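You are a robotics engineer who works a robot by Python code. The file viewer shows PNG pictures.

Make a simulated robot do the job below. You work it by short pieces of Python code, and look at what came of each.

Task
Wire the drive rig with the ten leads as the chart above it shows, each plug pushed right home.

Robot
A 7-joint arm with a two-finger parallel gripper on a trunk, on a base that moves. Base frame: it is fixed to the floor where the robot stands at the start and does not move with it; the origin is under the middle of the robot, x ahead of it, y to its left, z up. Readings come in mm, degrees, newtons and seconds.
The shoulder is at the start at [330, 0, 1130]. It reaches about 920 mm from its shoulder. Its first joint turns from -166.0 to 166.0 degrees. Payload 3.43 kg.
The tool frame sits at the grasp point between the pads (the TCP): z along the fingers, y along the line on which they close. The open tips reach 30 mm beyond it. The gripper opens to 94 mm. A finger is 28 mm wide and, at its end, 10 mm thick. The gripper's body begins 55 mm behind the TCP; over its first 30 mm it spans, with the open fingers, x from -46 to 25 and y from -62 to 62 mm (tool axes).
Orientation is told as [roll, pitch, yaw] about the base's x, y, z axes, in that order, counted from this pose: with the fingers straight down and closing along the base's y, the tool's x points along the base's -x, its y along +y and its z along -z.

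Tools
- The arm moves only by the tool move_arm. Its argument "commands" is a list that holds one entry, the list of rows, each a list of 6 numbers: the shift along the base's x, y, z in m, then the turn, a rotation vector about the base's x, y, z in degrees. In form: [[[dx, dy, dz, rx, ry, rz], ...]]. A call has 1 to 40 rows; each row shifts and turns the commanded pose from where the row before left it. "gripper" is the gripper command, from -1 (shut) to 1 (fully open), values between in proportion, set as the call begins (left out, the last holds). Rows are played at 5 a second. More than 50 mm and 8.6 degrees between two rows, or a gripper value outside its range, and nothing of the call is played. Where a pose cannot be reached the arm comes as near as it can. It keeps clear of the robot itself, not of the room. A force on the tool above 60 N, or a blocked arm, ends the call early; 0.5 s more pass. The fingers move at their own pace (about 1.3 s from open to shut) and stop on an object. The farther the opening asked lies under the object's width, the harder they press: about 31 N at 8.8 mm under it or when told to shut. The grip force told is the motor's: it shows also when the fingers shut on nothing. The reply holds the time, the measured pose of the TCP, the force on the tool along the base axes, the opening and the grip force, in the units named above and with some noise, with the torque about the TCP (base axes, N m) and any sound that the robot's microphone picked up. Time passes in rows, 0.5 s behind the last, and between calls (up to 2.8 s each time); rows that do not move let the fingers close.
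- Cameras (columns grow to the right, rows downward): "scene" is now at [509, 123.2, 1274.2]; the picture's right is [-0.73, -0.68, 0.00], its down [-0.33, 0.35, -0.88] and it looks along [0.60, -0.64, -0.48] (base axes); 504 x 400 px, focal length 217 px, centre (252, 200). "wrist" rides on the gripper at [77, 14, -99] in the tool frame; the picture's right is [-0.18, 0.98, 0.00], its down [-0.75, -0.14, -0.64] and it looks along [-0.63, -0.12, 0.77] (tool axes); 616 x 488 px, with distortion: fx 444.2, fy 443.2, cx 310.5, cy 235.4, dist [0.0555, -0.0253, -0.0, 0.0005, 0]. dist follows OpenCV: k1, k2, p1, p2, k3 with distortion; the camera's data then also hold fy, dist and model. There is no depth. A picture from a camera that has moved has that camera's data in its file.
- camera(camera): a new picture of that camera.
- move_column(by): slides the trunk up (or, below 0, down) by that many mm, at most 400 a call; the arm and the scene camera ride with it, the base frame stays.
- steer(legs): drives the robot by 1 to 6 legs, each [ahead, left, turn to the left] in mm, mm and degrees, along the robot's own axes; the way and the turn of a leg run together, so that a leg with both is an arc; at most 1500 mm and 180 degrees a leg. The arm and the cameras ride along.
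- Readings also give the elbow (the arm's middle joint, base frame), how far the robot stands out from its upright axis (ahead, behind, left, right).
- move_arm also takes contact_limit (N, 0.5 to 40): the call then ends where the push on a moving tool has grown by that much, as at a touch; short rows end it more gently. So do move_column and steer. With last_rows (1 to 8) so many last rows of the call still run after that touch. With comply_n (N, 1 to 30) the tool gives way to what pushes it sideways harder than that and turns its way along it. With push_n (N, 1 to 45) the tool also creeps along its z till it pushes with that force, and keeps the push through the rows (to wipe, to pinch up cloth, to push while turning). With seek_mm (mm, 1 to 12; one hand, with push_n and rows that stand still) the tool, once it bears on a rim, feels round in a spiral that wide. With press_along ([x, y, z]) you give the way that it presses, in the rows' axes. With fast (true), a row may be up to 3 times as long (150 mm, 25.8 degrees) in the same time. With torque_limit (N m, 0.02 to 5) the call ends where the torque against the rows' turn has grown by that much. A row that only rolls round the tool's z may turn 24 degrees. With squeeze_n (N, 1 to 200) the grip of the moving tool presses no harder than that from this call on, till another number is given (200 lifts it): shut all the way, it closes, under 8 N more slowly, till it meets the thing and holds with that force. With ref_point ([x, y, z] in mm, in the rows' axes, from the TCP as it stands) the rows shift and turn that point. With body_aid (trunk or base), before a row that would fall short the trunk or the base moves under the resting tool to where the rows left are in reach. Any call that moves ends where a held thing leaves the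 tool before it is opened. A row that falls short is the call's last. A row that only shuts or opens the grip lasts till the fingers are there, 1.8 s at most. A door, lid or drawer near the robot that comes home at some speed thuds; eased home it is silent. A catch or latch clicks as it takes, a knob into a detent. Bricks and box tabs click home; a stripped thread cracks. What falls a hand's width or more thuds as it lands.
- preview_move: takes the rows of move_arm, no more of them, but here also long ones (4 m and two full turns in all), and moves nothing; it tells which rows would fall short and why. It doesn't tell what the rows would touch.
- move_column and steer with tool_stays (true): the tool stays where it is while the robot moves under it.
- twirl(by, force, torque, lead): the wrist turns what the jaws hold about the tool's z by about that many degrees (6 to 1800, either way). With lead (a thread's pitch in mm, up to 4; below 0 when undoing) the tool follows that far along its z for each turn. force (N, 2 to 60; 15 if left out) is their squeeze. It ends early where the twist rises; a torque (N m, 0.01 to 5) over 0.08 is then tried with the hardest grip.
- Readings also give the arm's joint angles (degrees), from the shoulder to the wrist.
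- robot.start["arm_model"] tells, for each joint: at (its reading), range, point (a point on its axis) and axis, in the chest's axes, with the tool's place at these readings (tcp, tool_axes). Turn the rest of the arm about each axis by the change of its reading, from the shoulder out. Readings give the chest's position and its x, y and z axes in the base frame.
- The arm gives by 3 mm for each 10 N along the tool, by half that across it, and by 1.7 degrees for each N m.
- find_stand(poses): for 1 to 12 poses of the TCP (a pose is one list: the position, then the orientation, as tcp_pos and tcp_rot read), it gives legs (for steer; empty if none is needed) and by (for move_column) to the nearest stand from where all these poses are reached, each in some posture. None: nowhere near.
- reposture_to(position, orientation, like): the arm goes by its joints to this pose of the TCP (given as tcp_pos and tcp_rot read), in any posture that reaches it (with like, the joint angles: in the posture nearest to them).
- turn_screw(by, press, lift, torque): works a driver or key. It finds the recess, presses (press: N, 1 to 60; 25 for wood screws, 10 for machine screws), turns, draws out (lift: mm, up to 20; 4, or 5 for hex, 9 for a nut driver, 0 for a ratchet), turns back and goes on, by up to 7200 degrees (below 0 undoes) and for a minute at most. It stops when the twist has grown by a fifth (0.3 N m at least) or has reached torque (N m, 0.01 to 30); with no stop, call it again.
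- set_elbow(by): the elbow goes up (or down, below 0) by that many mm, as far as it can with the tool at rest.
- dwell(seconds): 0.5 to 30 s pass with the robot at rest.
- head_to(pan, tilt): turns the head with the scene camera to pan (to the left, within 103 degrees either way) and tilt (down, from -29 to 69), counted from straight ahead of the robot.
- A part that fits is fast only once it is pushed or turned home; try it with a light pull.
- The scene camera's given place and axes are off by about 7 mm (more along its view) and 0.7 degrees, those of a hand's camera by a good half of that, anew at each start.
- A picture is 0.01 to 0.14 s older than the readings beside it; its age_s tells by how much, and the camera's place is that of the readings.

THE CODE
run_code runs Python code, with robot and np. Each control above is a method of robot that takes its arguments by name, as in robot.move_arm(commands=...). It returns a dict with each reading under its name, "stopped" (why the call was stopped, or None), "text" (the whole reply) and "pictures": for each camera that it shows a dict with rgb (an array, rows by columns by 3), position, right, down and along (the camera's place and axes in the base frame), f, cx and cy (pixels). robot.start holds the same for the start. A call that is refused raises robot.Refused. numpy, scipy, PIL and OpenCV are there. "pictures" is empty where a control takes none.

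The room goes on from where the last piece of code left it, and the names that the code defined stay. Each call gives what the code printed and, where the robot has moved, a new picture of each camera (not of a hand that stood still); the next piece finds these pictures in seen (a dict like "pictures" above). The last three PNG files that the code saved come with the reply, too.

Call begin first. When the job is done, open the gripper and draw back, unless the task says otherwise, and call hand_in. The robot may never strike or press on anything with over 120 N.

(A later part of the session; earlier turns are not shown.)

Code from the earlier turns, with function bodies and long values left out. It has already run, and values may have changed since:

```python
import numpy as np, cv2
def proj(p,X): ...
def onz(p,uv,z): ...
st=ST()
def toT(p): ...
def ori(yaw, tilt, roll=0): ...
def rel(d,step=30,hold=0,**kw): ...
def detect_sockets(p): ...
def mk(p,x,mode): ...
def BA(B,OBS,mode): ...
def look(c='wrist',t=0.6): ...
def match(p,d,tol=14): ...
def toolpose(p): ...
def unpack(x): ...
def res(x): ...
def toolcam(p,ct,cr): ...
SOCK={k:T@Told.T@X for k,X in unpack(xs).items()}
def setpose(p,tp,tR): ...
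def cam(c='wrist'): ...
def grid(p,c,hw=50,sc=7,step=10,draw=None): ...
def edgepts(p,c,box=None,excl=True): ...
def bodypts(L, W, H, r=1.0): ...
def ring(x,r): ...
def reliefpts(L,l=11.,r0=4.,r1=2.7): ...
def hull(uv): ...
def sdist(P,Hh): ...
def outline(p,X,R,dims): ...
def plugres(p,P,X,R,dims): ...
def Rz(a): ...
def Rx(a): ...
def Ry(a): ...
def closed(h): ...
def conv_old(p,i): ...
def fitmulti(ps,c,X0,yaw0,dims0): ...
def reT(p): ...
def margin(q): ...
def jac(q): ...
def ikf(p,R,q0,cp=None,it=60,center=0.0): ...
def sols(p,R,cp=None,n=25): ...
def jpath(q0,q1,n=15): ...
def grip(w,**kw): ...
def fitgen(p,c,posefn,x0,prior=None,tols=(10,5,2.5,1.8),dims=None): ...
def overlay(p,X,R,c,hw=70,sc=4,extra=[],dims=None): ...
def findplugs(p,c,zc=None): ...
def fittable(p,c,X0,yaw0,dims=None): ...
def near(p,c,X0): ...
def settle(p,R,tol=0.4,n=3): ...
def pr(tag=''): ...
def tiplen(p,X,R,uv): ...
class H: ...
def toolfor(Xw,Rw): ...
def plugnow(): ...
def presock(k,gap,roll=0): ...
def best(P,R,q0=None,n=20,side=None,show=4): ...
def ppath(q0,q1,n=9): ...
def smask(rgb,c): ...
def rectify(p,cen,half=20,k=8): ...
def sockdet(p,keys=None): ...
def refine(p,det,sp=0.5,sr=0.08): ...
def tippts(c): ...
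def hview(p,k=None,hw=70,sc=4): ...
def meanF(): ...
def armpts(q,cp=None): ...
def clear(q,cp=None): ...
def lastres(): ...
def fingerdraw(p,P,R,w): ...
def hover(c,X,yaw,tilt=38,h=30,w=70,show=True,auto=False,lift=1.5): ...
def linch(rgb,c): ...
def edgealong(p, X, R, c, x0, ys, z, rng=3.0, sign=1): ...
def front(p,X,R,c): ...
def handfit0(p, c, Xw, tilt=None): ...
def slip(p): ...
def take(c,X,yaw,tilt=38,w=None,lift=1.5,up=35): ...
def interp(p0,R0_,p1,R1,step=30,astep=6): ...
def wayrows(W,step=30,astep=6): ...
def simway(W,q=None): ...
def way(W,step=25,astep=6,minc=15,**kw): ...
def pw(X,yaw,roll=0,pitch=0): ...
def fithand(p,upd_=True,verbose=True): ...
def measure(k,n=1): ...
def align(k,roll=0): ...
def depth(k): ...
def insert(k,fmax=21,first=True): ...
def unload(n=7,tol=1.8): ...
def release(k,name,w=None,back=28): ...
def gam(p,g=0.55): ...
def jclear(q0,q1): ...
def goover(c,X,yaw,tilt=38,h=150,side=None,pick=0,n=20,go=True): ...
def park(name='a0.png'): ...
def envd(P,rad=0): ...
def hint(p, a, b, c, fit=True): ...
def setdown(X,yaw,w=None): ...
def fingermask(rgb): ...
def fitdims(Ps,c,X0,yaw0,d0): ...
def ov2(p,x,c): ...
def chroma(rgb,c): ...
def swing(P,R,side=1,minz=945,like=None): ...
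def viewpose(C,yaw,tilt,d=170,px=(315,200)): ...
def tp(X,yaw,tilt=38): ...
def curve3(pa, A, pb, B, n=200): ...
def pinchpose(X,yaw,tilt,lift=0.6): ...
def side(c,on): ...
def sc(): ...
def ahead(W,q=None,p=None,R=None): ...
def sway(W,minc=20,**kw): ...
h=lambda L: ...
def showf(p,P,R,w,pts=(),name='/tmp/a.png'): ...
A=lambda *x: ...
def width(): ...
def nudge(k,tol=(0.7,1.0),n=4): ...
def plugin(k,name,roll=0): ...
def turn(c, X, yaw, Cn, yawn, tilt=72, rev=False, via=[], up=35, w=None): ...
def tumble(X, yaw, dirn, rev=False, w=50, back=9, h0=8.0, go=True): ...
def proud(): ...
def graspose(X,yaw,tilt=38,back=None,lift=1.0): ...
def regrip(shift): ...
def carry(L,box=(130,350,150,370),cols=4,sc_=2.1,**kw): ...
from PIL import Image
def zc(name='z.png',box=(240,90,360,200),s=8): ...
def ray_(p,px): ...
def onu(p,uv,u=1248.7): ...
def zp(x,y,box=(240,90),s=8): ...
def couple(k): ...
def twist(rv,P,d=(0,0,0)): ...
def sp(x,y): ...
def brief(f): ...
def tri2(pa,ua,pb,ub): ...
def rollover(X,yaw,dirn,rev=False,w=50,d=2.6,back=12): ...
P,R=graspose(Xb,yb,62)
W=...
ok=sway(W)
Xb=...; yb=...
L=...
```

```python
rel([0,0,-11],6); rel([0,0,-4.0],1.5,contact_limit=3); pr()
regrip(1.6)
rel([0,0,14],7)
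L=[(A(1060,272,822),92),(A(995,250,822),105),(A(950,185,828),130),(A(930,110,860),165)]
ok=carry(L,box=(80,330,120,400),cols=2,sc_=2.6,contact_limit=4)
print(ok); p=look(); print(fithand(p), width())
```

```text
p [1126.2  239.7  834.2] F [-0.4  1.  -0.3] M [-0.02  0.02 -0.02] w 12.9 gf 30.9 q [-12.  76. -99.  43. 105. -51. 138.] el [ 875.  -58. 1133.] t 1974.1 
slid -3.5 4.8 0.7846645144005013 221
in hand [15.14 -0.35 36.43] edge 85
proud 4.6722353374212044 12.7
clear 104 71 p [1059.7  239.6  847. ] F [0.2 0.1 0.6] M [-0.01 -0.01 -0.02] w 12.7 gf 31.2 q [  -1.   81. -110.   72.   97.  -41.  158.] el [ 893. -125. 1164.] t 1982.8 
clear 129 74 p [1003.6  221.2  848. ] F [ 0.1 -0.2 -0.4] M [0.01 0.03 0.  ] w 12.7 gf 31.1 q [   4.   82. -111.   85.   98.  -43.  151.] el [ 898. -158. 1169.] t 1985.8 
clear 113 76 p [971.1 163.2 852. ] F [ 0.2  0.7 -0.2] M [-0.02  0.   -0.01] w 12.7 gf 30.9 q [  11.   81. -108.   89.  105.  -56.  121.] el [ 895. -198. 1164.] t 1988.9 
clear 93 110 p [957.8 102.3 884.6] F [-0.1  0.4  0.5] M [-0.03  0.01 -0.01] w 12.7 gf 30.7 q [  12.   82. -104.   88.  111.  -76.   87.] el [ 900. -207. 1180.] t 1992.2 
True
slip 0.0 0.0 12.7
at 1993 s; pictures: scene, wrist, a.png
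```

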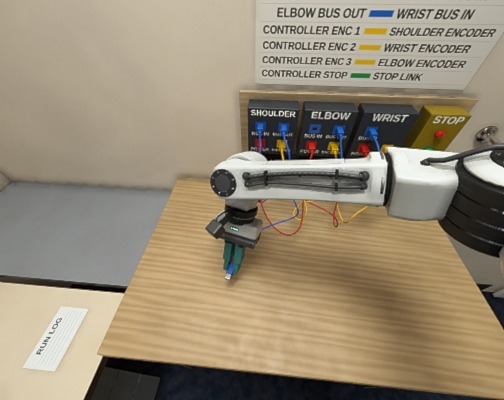

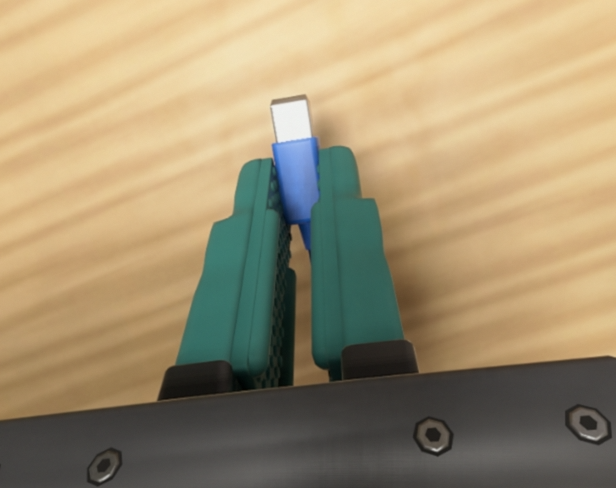

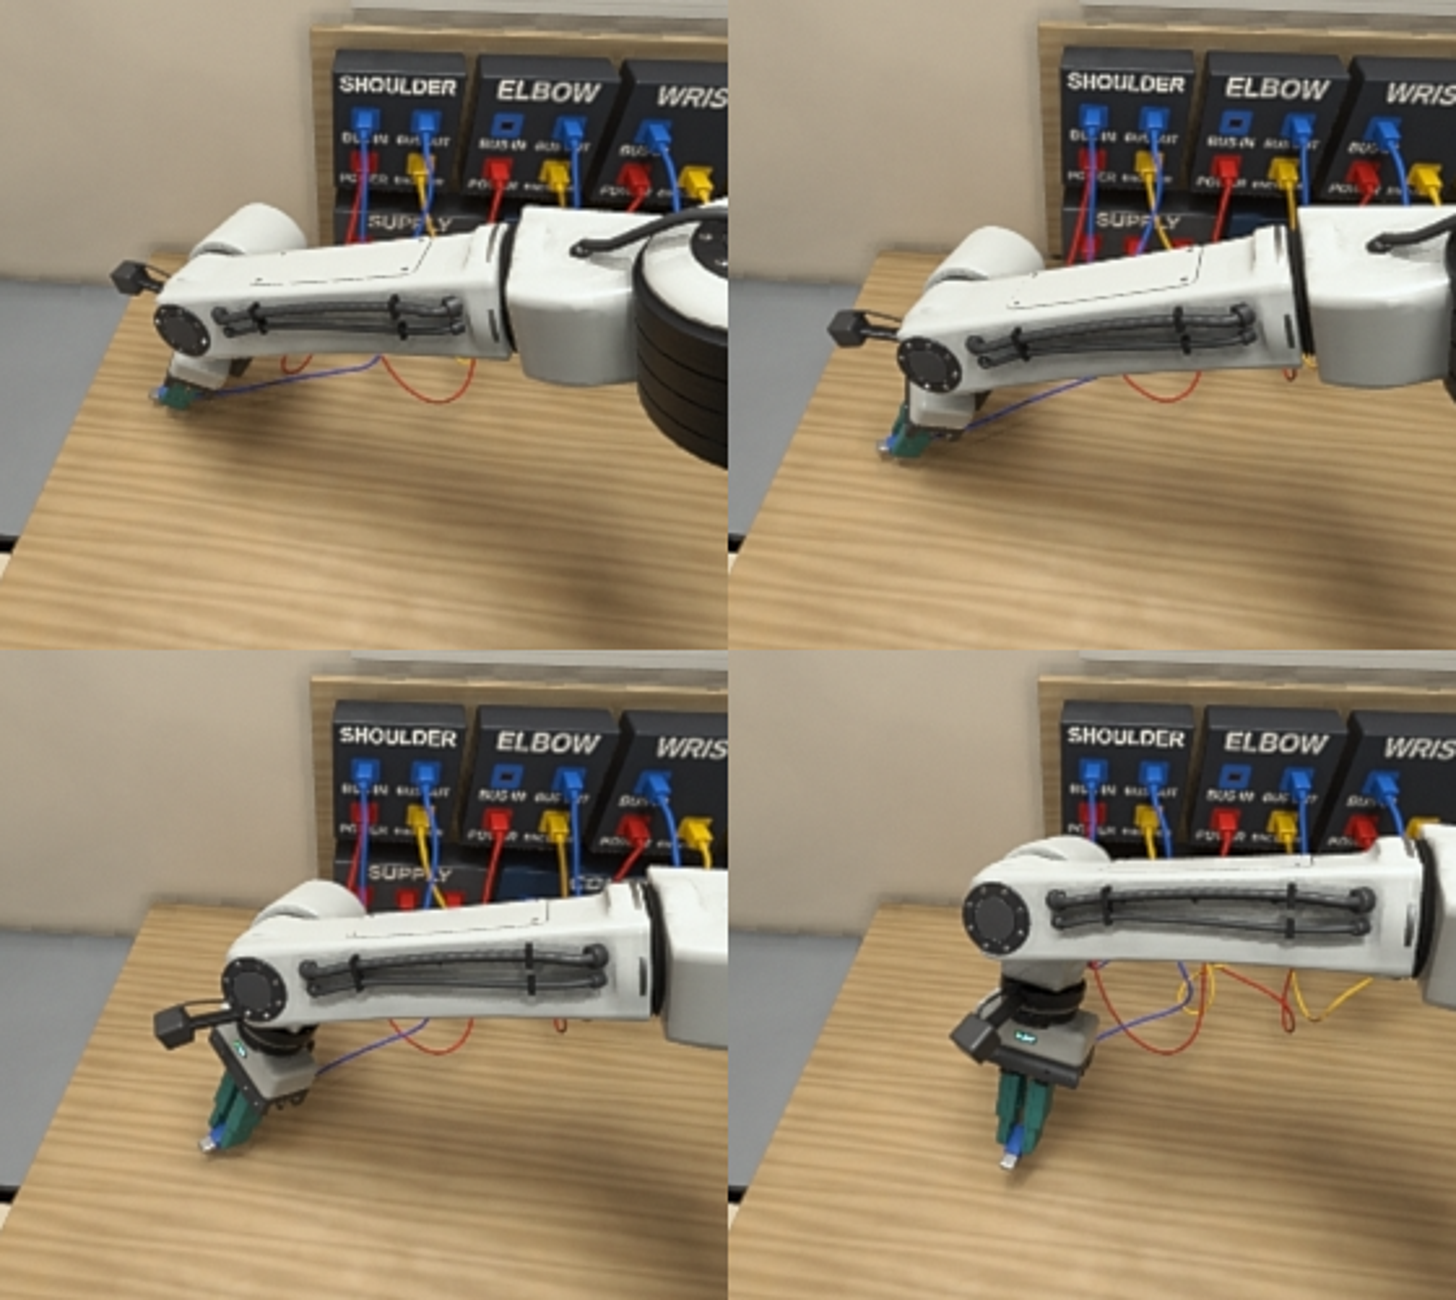

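```python
L=[(A(940,50,940),205),(A(995,-10,1015),260),(A(1060,-55,1055),315),(A(1120,-72,1068),350),(A(1175,-78,1060),360)]
ok=carry(L,box=(60,310,190,440),cols=3,sc_=2.4,contact_limit=4)
print(ok)
if ok:
    sway([presock('EI',30),presock('EI',14)],step=10,hold=1,contact_limit=4)
    q_,d_,Rw=measure('EI')
    p=zc(box=(200,30,400,190),s=6)
```

```text
clear 130 116 p [967.   60.9 965.3] F [ 0.2 -0.5  0.8] M [0.02 0.03 0.  ] w 12.7 gf 31.3 q [  10.   90. -100.   90.  113.  -96.   54.] el [ 903. -196. 1230.] t 1997.0 
clear 185 137 p [ 999.4   23.1 1039.3] F [ 0.5  0.5 -1.5] M [-0.02  0.02  0.  ] w 12.7 gf 31.0 q [  10.  104. -106.   99.  105. -100.    6.] el [ 897. -191. 1311.] t 2001.0 
clear 240 150 p [1039.4  -35.3 1081. ] F [ 0.3  0.  -0.7] M [-0.    0.01 -0.03] w 12.7 gf 31.1 q [  25.  110. -103.  118.   82.  -90.  -43.] el [ 864. -284. 1350.] t 2004.7 
clear 229 137 p [1089.7  -66.  1090.9] F [ 1.2 -0.1  0.4] M [-0.01 -0.01  0.04] w 12.7 gf 30.7 q [  37.  105. -100.  118.   71.  -76.  -84.] el [ 842. -355. 1327.] t 2007.9 
clear 185 99 p [1145.3  -80.5 1085.8] F [-0.1 -0.5  0.3] M [-0.01  0.02  0.  ] w 12.7 gf 30.9 q [  37.  103. -100.  108.   72.  -68. -102.] el [ 845. -354. 1310.] t 2010.7 
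True
clear 157 74 p [1176.9  -78.  1078.9] F [ 0.4 -0.7  0.2] M [ 0.02 -0.02  0.02] w 12.7 gf 30.7 q [  33.  102. -101.  100.   72.  -68. -106.] el [ 860. -336. 1300.] t 2012.4 
clear 142 58 p [1194.4  -78.8 1077.2] F [-0.  -0.2 -0.2] M [-0.    0.01 -0.02] w 12.7 gf 31.3 q [  32.  101. -102.   96.   73.  -66. -109.] el [ 863. -324. 1299.] t 2013.7 
slip -0.05 seen {} corr [0. 0. 0.] tip-sock [-13.84   0.27  -1.12] ypr [ 0.2  0.2 -0.2]
at 2015 s; pictures: scene, wrist, a.png, z.png
```

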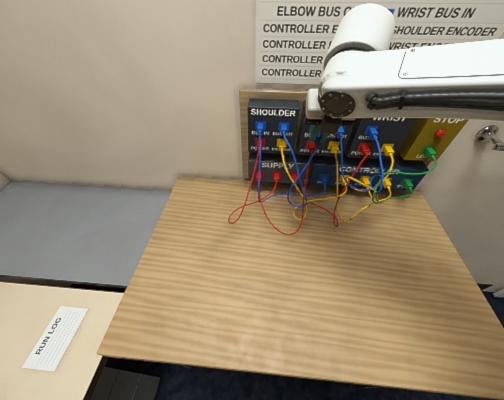

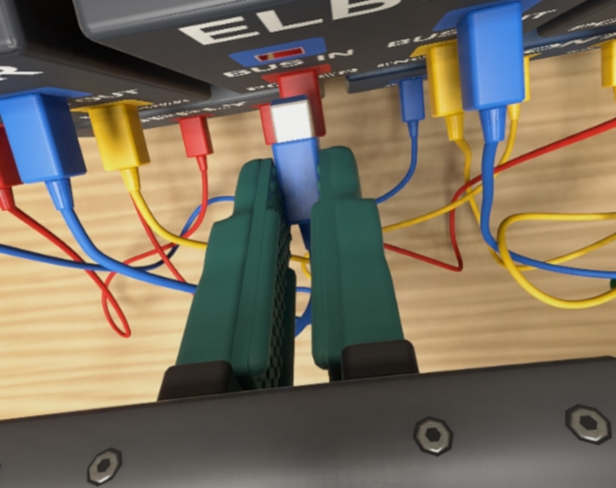

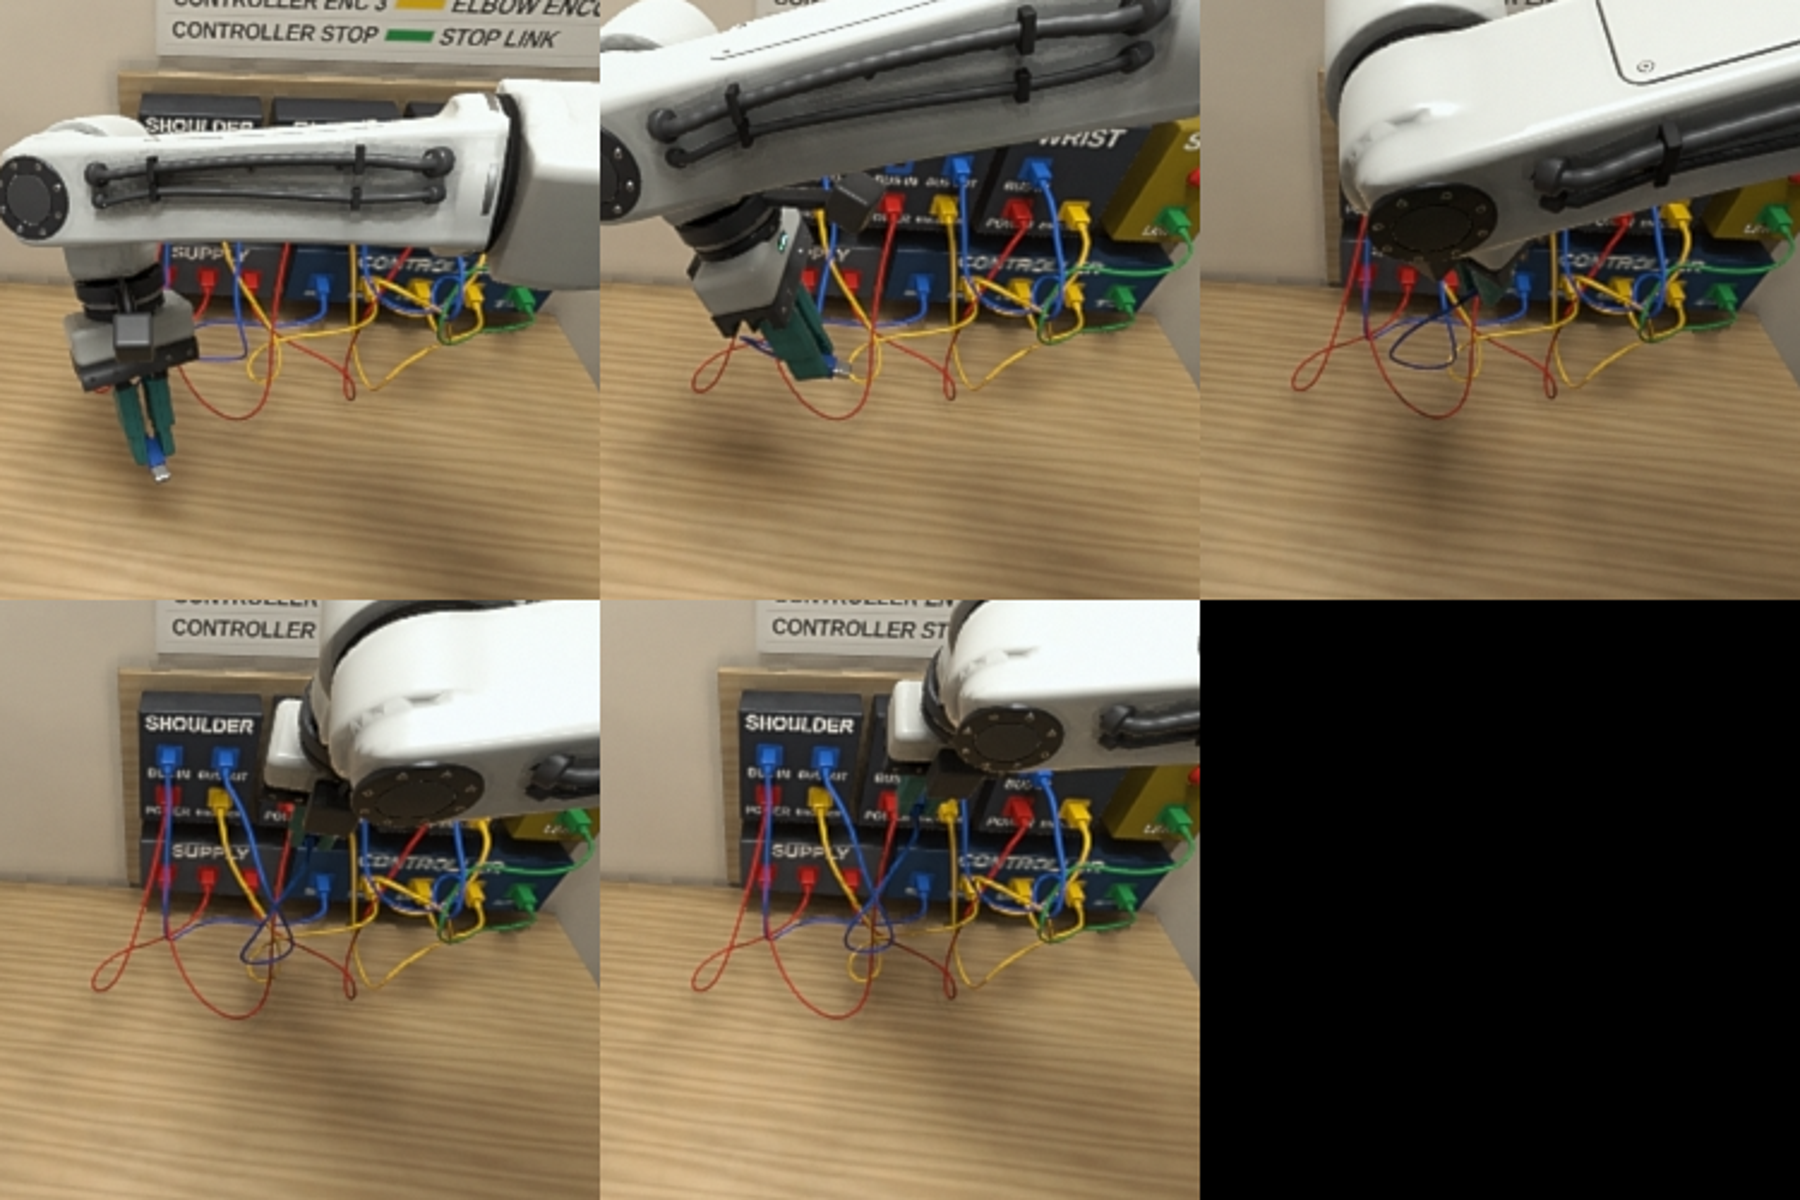

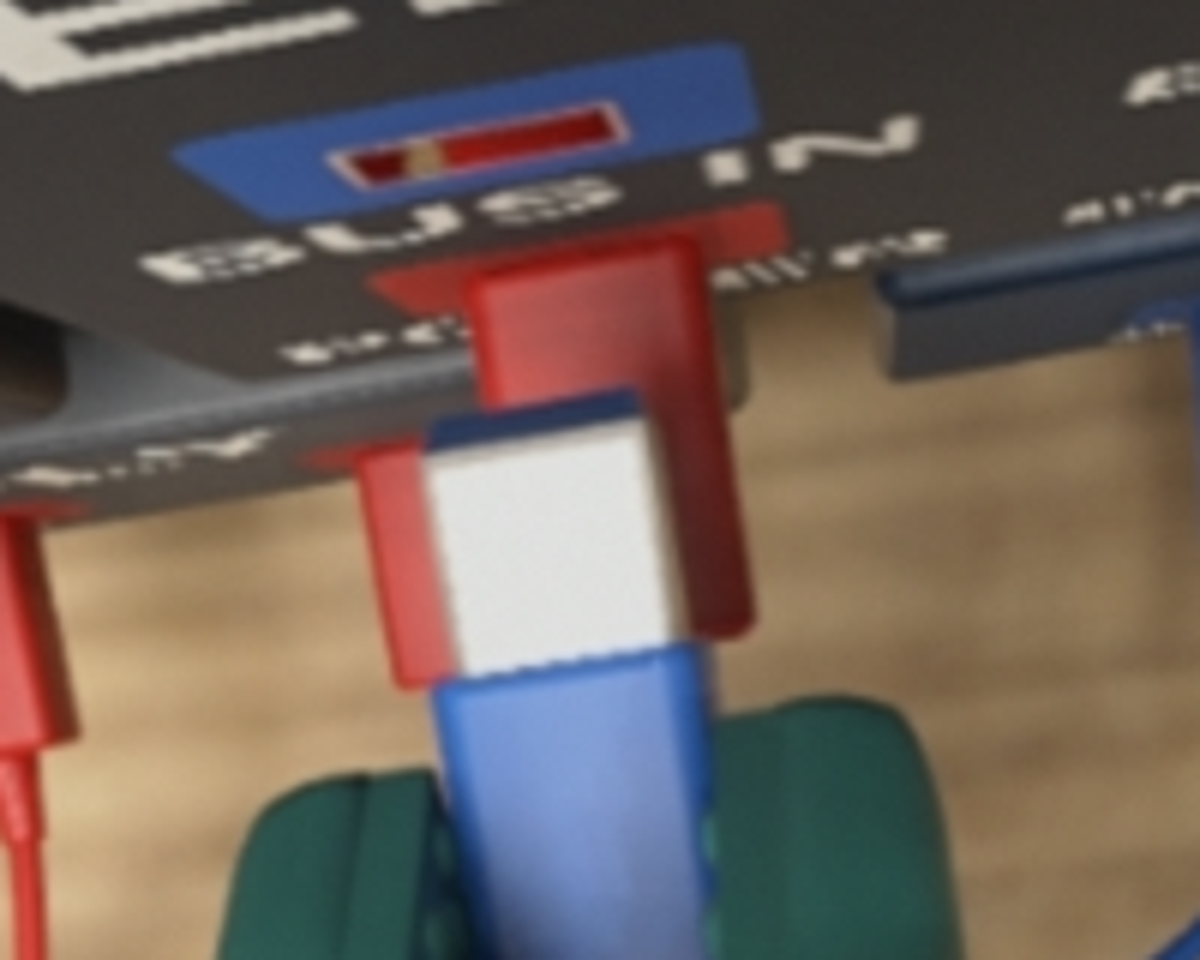

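```python
b=(200,30); zs=1052.5
S_=np.mean([onz(p,zp(*xy,b,6),z) for xy,z in [((328,155),zs+5.2),((615,102),zs+5.2),((632,138),zs-5.2),((365,192),zs-5.2)]],0)
B_=np.mean([onz(p,zp(*xy,b,6),zs+d_[2]+4.2) for xy in [(426,458),(645,416)]],0)
print(S_.round(1),B_.round(1))
dv=S_[1]-B_[1]; gap=S_[0]-B_[0]; print(dv,gap)
assert abs(dv)<2.5
rel([10.5,dv,1.0-d_[2]],step=3,hold=2,contact_limit=4)
r=insert('EI',first=False); print(r); pr()
p=zc()
```

```text
[1248.4  -78.3 1052.5] [1234.2  -78.7 1055.6]
0.45441587374556036 14.134830987915393
   [-1.8  0.4  0.5] [0.1 0.2 0.1]  
   [-1.1  2.4  2.4] [ 0.   0.1 -0.2]  
   [0.6 1.1 0.3] [-0.9 -0.4  1. ]  
   [0.4 0.7 0.6] [-2.2 -0.6 -0.6]  
   [2.3 0.9 0.7] [-4.2 -1.2 -0.8]  
   [3.8 0.7 2.1] [-3.  -0.5 -1.3]  
   [5.4 1.8 1.6] [-4.7 -1.3 -0.7]  
   [ 6.3  1.3 -0.8] [-7.6 -1.5  1.4]  
   [6.8 1.2 2.1] [-10.4  -0.6   1.4]  
   [7.6 1.8 0.4] [-12.   -0.4  -0.2]  
   [12.1  1.4  0.8] [-9.  -0.5 -0.4] snap 
   [12.6  1.3  0.9] [-9.1 -1.4  1.3]  
   [10.8  0.6  0.7] [-12.5  -1.1  -0.5]  
   [10.8  0.6  0.7] [-18.1  -2.    0.6]  
home
 p [1219.1  -78.4 1079.6] F [-18.   -2.    0.4] M [-0.07  0.42 -0.04] w 12.7 gf 31.0 q [  28.  100. -101.   88.   76.  -67. -115.] el [ 873. -305. 1288.] t 2029.1
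at 2030 s; pictures: scene, wrist, z.png
```

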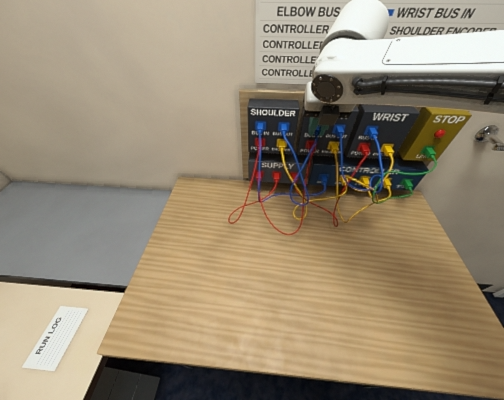

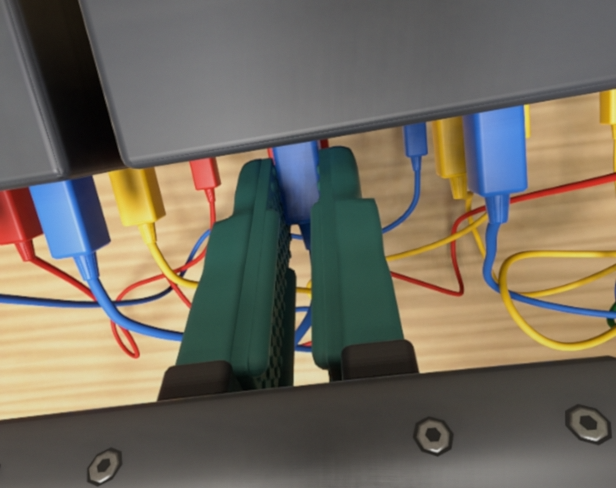

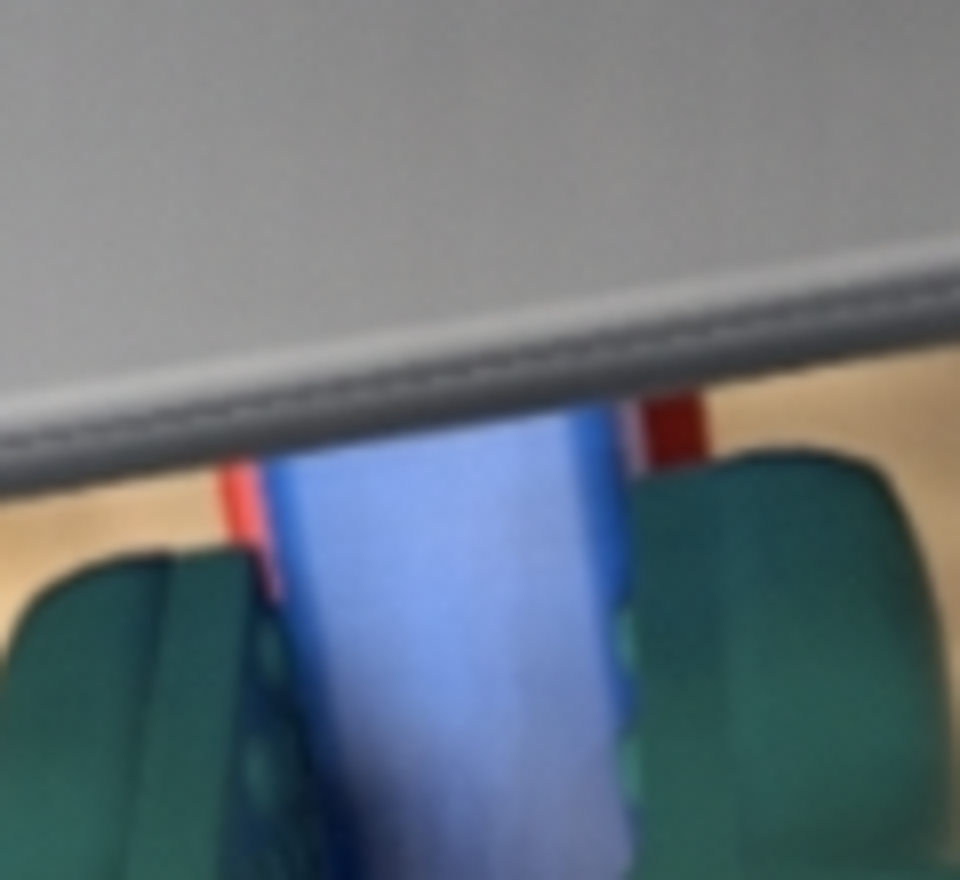

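```python
release('EI','B3')
rel([-35,0,35])
grip(92)
V={}
for v in (40,-50,-140,-230,-330):
    ok=sway([(A(1185,v,1140),ori(0,42))],hold=2)
    if not ok: break
    V[v]=look()
for i,(v,p) in enumerate(V.items()): print(v,p['position'].round(0))
ims=[V[v]['rgb'][0:330] for v in V]
Image.fromarray(np.vstack(ims[:3])).resize((1232,1980),Image.BICUBIC).save('z0.png')
Image.fromarray(np.vstack(ims[3:])).resize((1232,1320),Image.BICUBIC).save('z1.png')
```

```text
unloaded [-1.   0.8  0.6]
slip -0.1 seen {} corr [0. 0. 0.] tip-sock [12.65  0.96  1.61] ypr [ 0.3 -0.1  0. ]
body front to plate 1.35
 p [1212.4  -77.8 1107.5] F [-0.2 -0.4 -0.1] M [-0.02  0.02  0.03] w 25.1 gf 0.0 q [  30.  103. -100.   90.   77.  -67. -114.] el [ 865. -313. 1309.] t 2037.2 
clear 212 112 p [1184.9   38.7 1140.5] F [ 0.1  0.6 -0.2] M [ 0.02 -0.02  0.03] w 92.3 gf 0.0 q [  22.  104. -104.  102.   50.  -70.  -86.] el [ 882. -266. 1314.] t 2041.0 
clear 209 110 p [1186.1  -49.1 1140.5] F [-0.1 -0.5 -0.6] M [ 0.   -0.01  0.01] w 92.3 gf 0.1 q [  34.  105. -103.  108.   49.  -65.  -90.] el [ 850. -338. 1319.] t 2043.0 
clear 209 111 p [1182.6 -140.5 1138.9] F [ 0.5 -0.  -0.4] M [ 0.02 -0.03 -0.03] w 92.3 gf 0.0 q [  46.  105. -103.  111.   49.  -58.  -95.] el [ 814. -401. 1324.] t 2045.0 
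clear 207 109 p [1187.  -229.9 1139.8] F [-0.2 -0.3  0.3] M [-0.01  0.02  0.  ] w 92.3 gf 0.1 q [  55.  105. -103.  110.   51.  -51. -103.] el [ 769. -444. 1323.] t 2047.0 
clear 212 112 p [1184.2 -330.3 1140.5] F [-0.4  0.3  0. ] M [ 0.01 -0.02  0.04] w 92.3 gf 0.0 q [  64.  107. -104.  106.   57.  -41. -114.] el [ 725. -470. 1326.] t 2049.1 
40 [1171.   22. 1260.]
-50 [1173.  -66. 1261.]
-140 [1170. -158. 1258.]
-230 [1173. -246. 1260.]
-330 [1172. -346. 1261.]
at 2050 s; pictures: scene, wrist, a1.png, z0.png, z1.png
```

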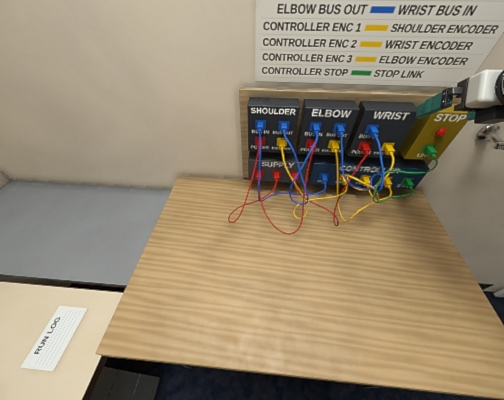

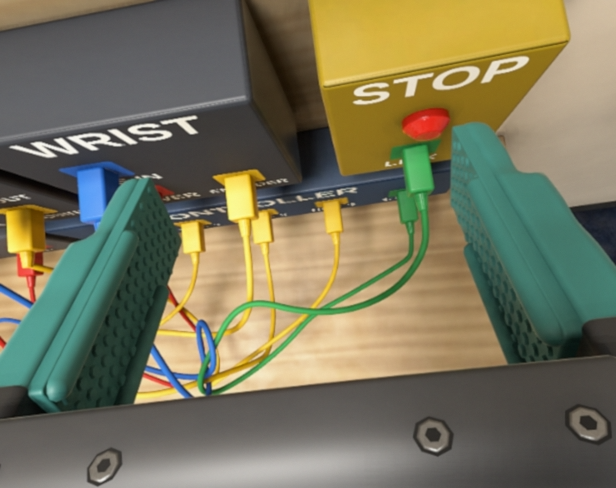

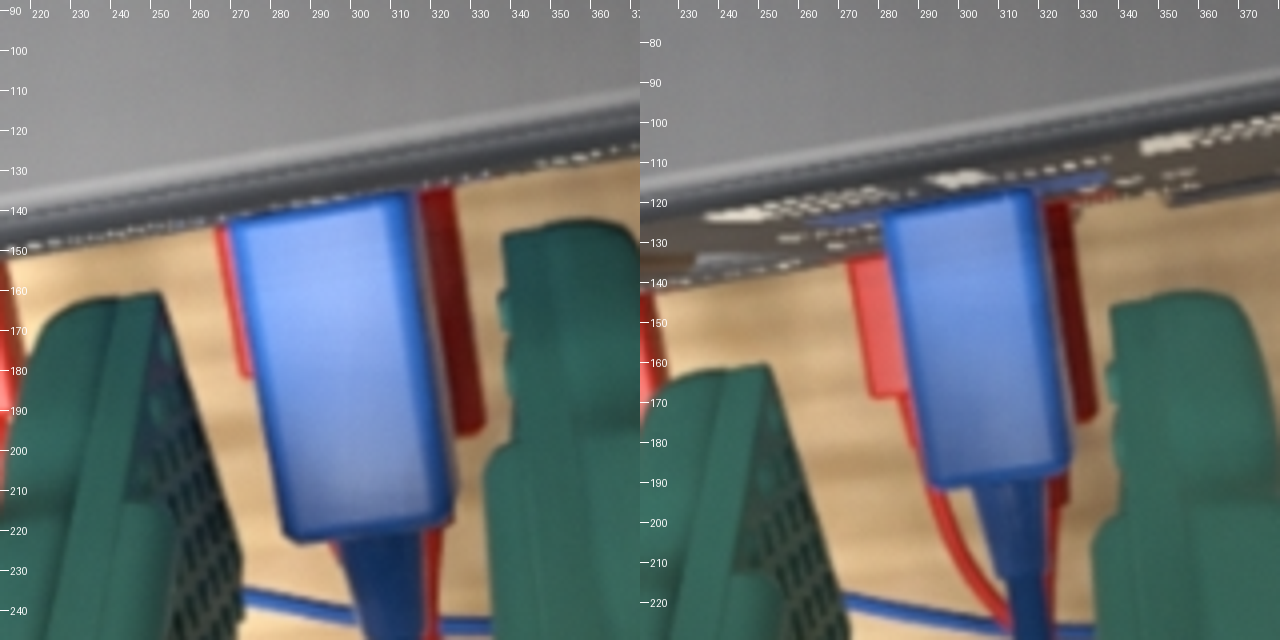

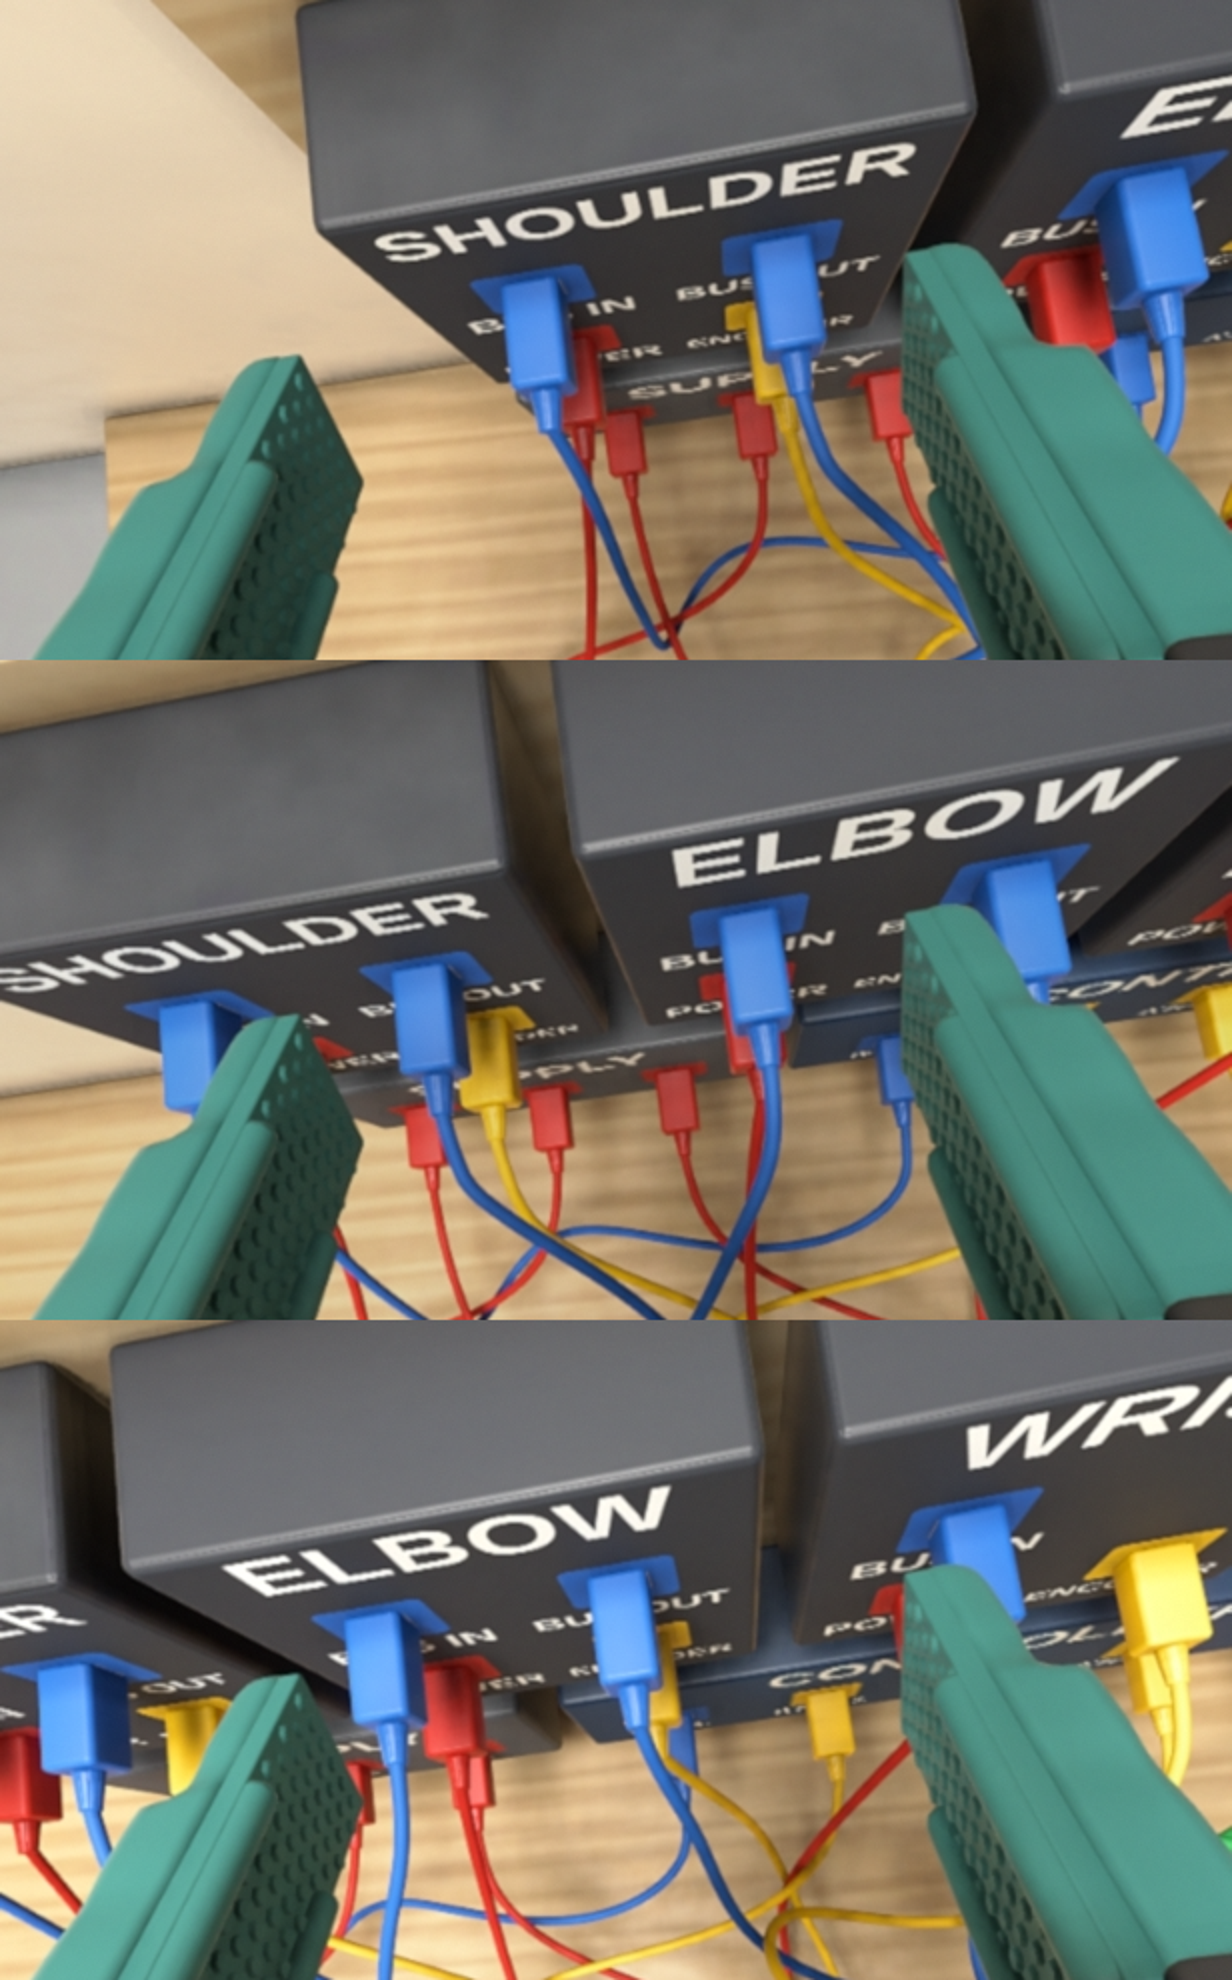

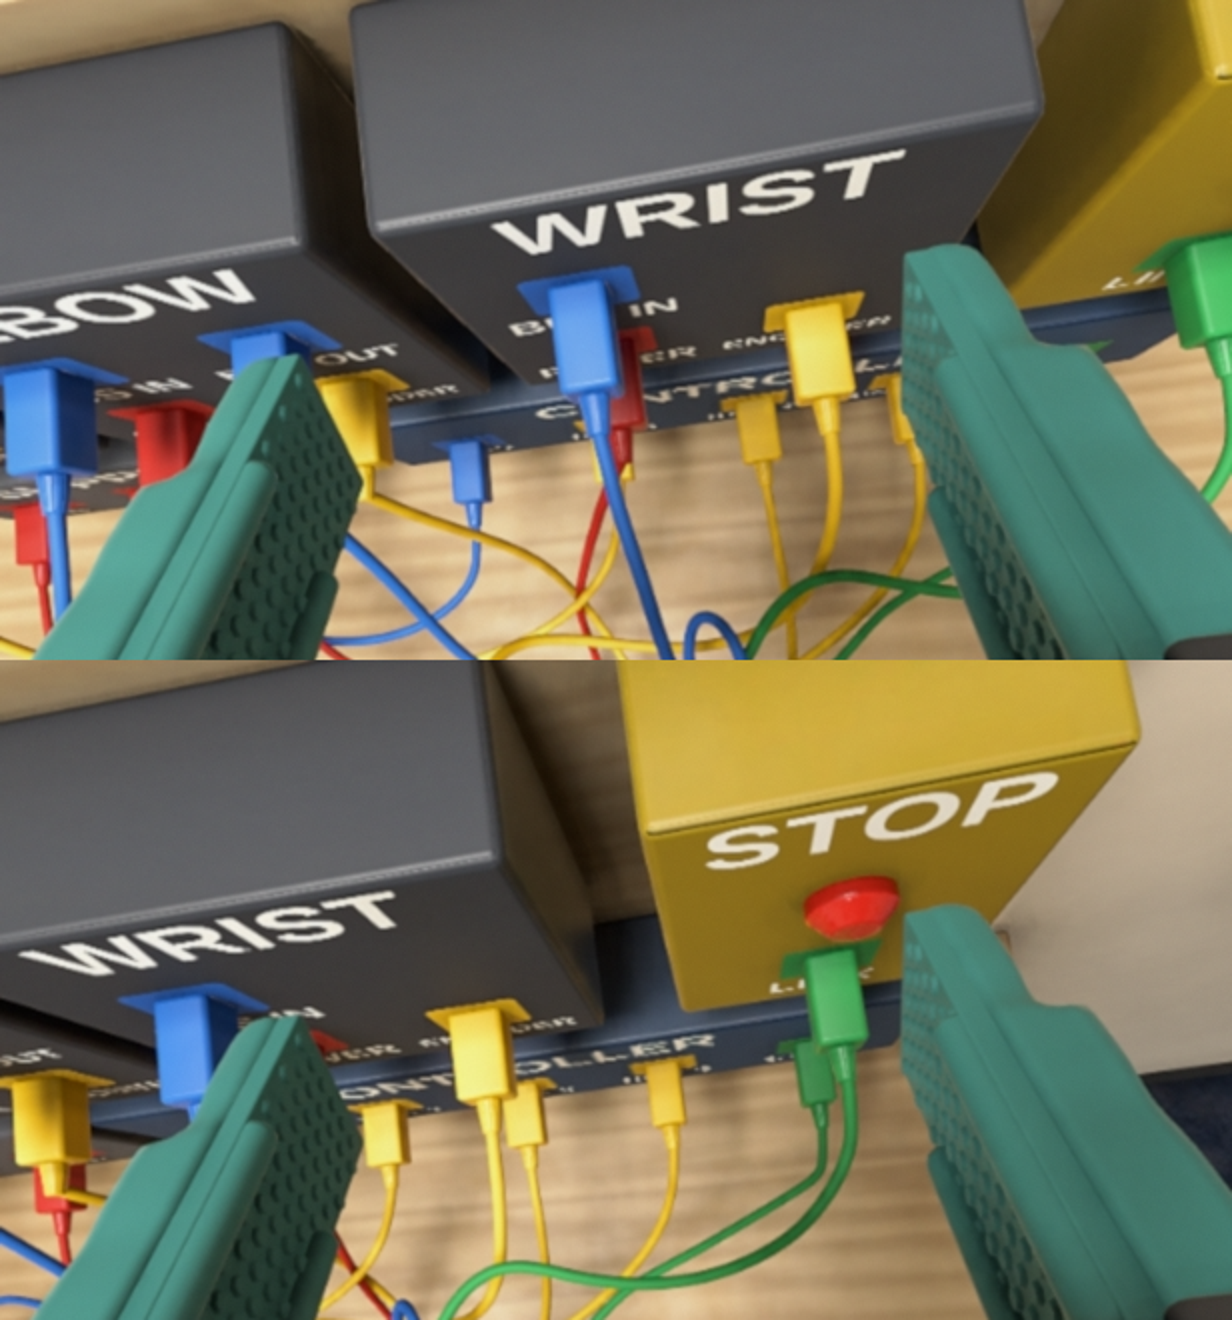

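```python
from PIL import ImageDraw
bestv={'SI':40,'SO':40,'EI':-50,'EO':-140,'WI':-230,'SP':40,'SE':-50,'EP':-140,'EE':-330,'WP':-230,'WE':-230,'LK':-330,'SA':40,'SB':-50,'SC':-50,'CB':-230,'E1':-140,'E2':-230,'E3':-330,'CS':-330}
tiles=[]
for k,v in bestv.items():
    p=V[v]; S=np.array(SOCK[k]); c=proj(p,S+[-13,0,6]); c=np.array(c).ravel()
    dist=np.linalg.norm(S-p['position']); hw=int(444*30/dist); s=360/(2*hw)
    x0,y0=int(c[0])-hw,int(c[1])-hw
    im=Image.fromarray(p['rgb']).crop((x0,y0,x0+2*hw,y0+2*hw)).resize((360,360),Image.BICUBIC)
    d=ImageDraw.Draw(im)
    for u in (0,-25.8):
        for sg in (1,-1):
            pts=[np.array(proj(p,S+[u,sg*w,7])).ravel() for w in (9,13)]
            d.line([((a[0]+0.5-x0)*s,(a[1]+0.5-y0)*s) for a in pts],fill=(255,255,255),width=1)
    d.text((5,5),k,fill=(255,255,255))
    tiles.append(np.array(im))
G=np.vstack([np.hstack(tiles[i*5:i*5+5]) for i in range(4)])
Image.fromarray(G).save('z.png')
```

```text
at 2050 s; pictures: z.png
```

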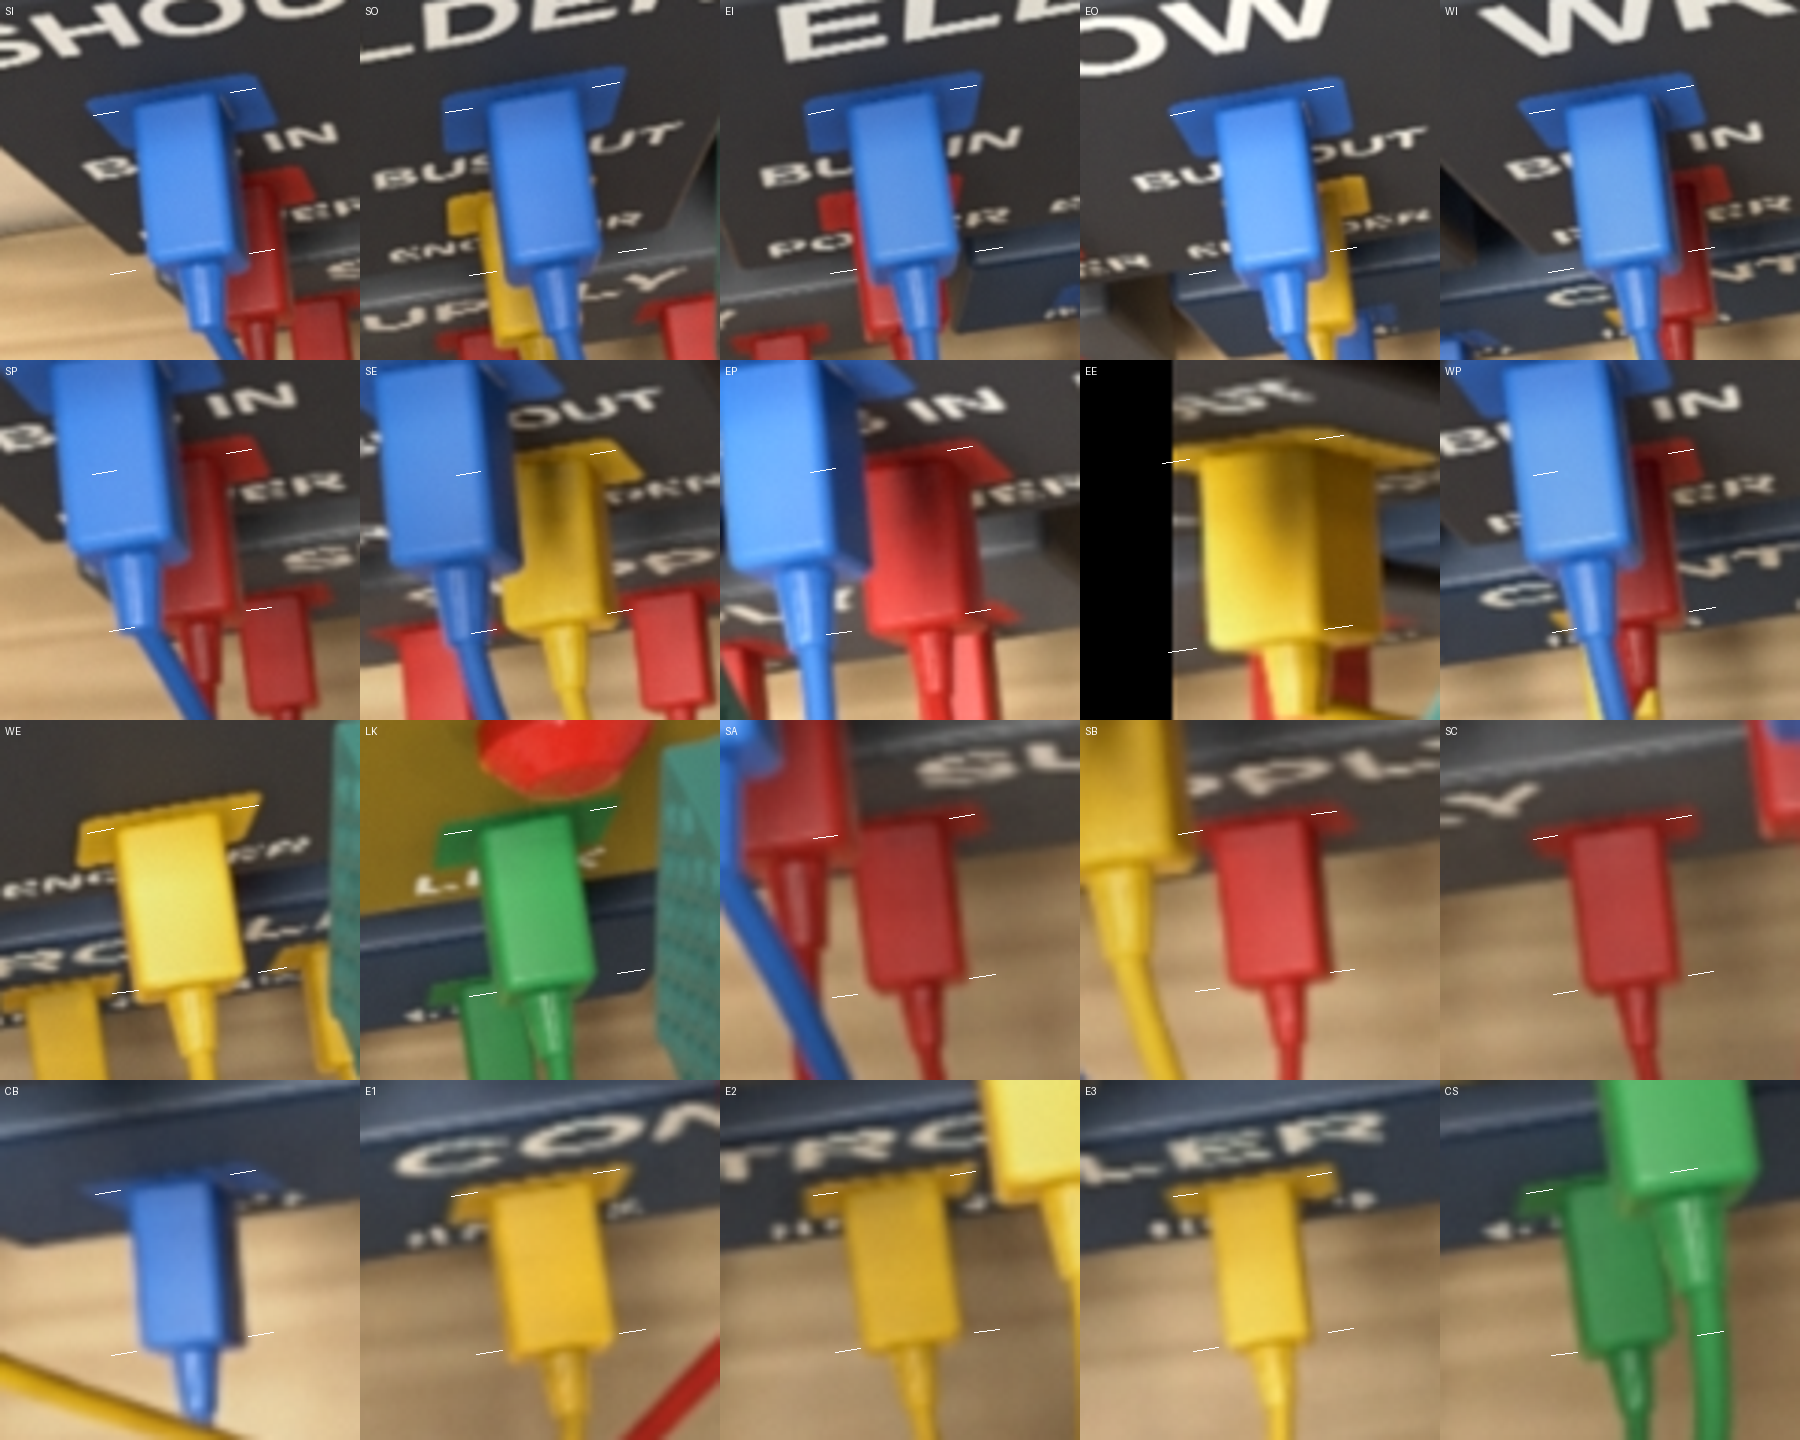

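```python
W=[(A(1100,-260,1150),ori(0,35)),(A(1040,-240,1120),ori(0,5))]
simway(W+[(A(1040,-60,1120),ori(0,5))])
ok=sway(W,hold=2); pa=look()
ok=sway([(A(1040,-40,1120),ori(0,5))],hold=2); pb=look()
Image.fromarray(pa['rgb'][:420]).resize((1848,1260),Image.BICUBIC).save('z0.png')
Image.fromarray(pb['rgb'][:420]).resize((1848,1260),Image.BICUBIC).save('z1.png')
```

```text
sim [1100. -260. 1150.] [  70.  103. -101.  128.   35.  -53.  -94.] clear [236. 132.] err 0.0
  sim [1040. -240. 1120.] [  78.   77. -114.  134.  -24.  -60.  -85.] clear [232. 204.] err 0.0
  sim [1040.  -60. 1120.] [  46.   71. -110.  132.  -22.  -91.  -89.] clear [219. 228.] err 0.0
   every row is in reach
clear 295 194 p [1101.3 -261.7 1150.4] F [ 0.1  0.  -0.6] M [-0.01  0.02 -0.01] w 92.3 gf 0.0 q [  70.  102. -100.  128.   36.  -54.  -96.] el [ 691. -498. 1300.] t 2051.2 
clear 229 230 p [1038.7 -238.8 1117.8] F [ 0.2 -0.5 -0.1] M [-0.04  0.    0.02] w 92.3 gf 0.1 q [  78.   74. -113.  134.  -25.  -60.  -87.] el [ 642. -507. 1114.] t 2053.2 
clear 203 227 p [1041.4  -37.7 1121.2] F [-0.2 -0.2  0.4] M [ 0.01  0.01 -0.03] w 92.3 gf 0.0 q [  42.   68. -107.  130.  -23.  -92.  -92.] el [ 809. -366. 1078.] t 2056.0
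at 2057 s; pictures: scene, wrist, z0.png, z1.png
```

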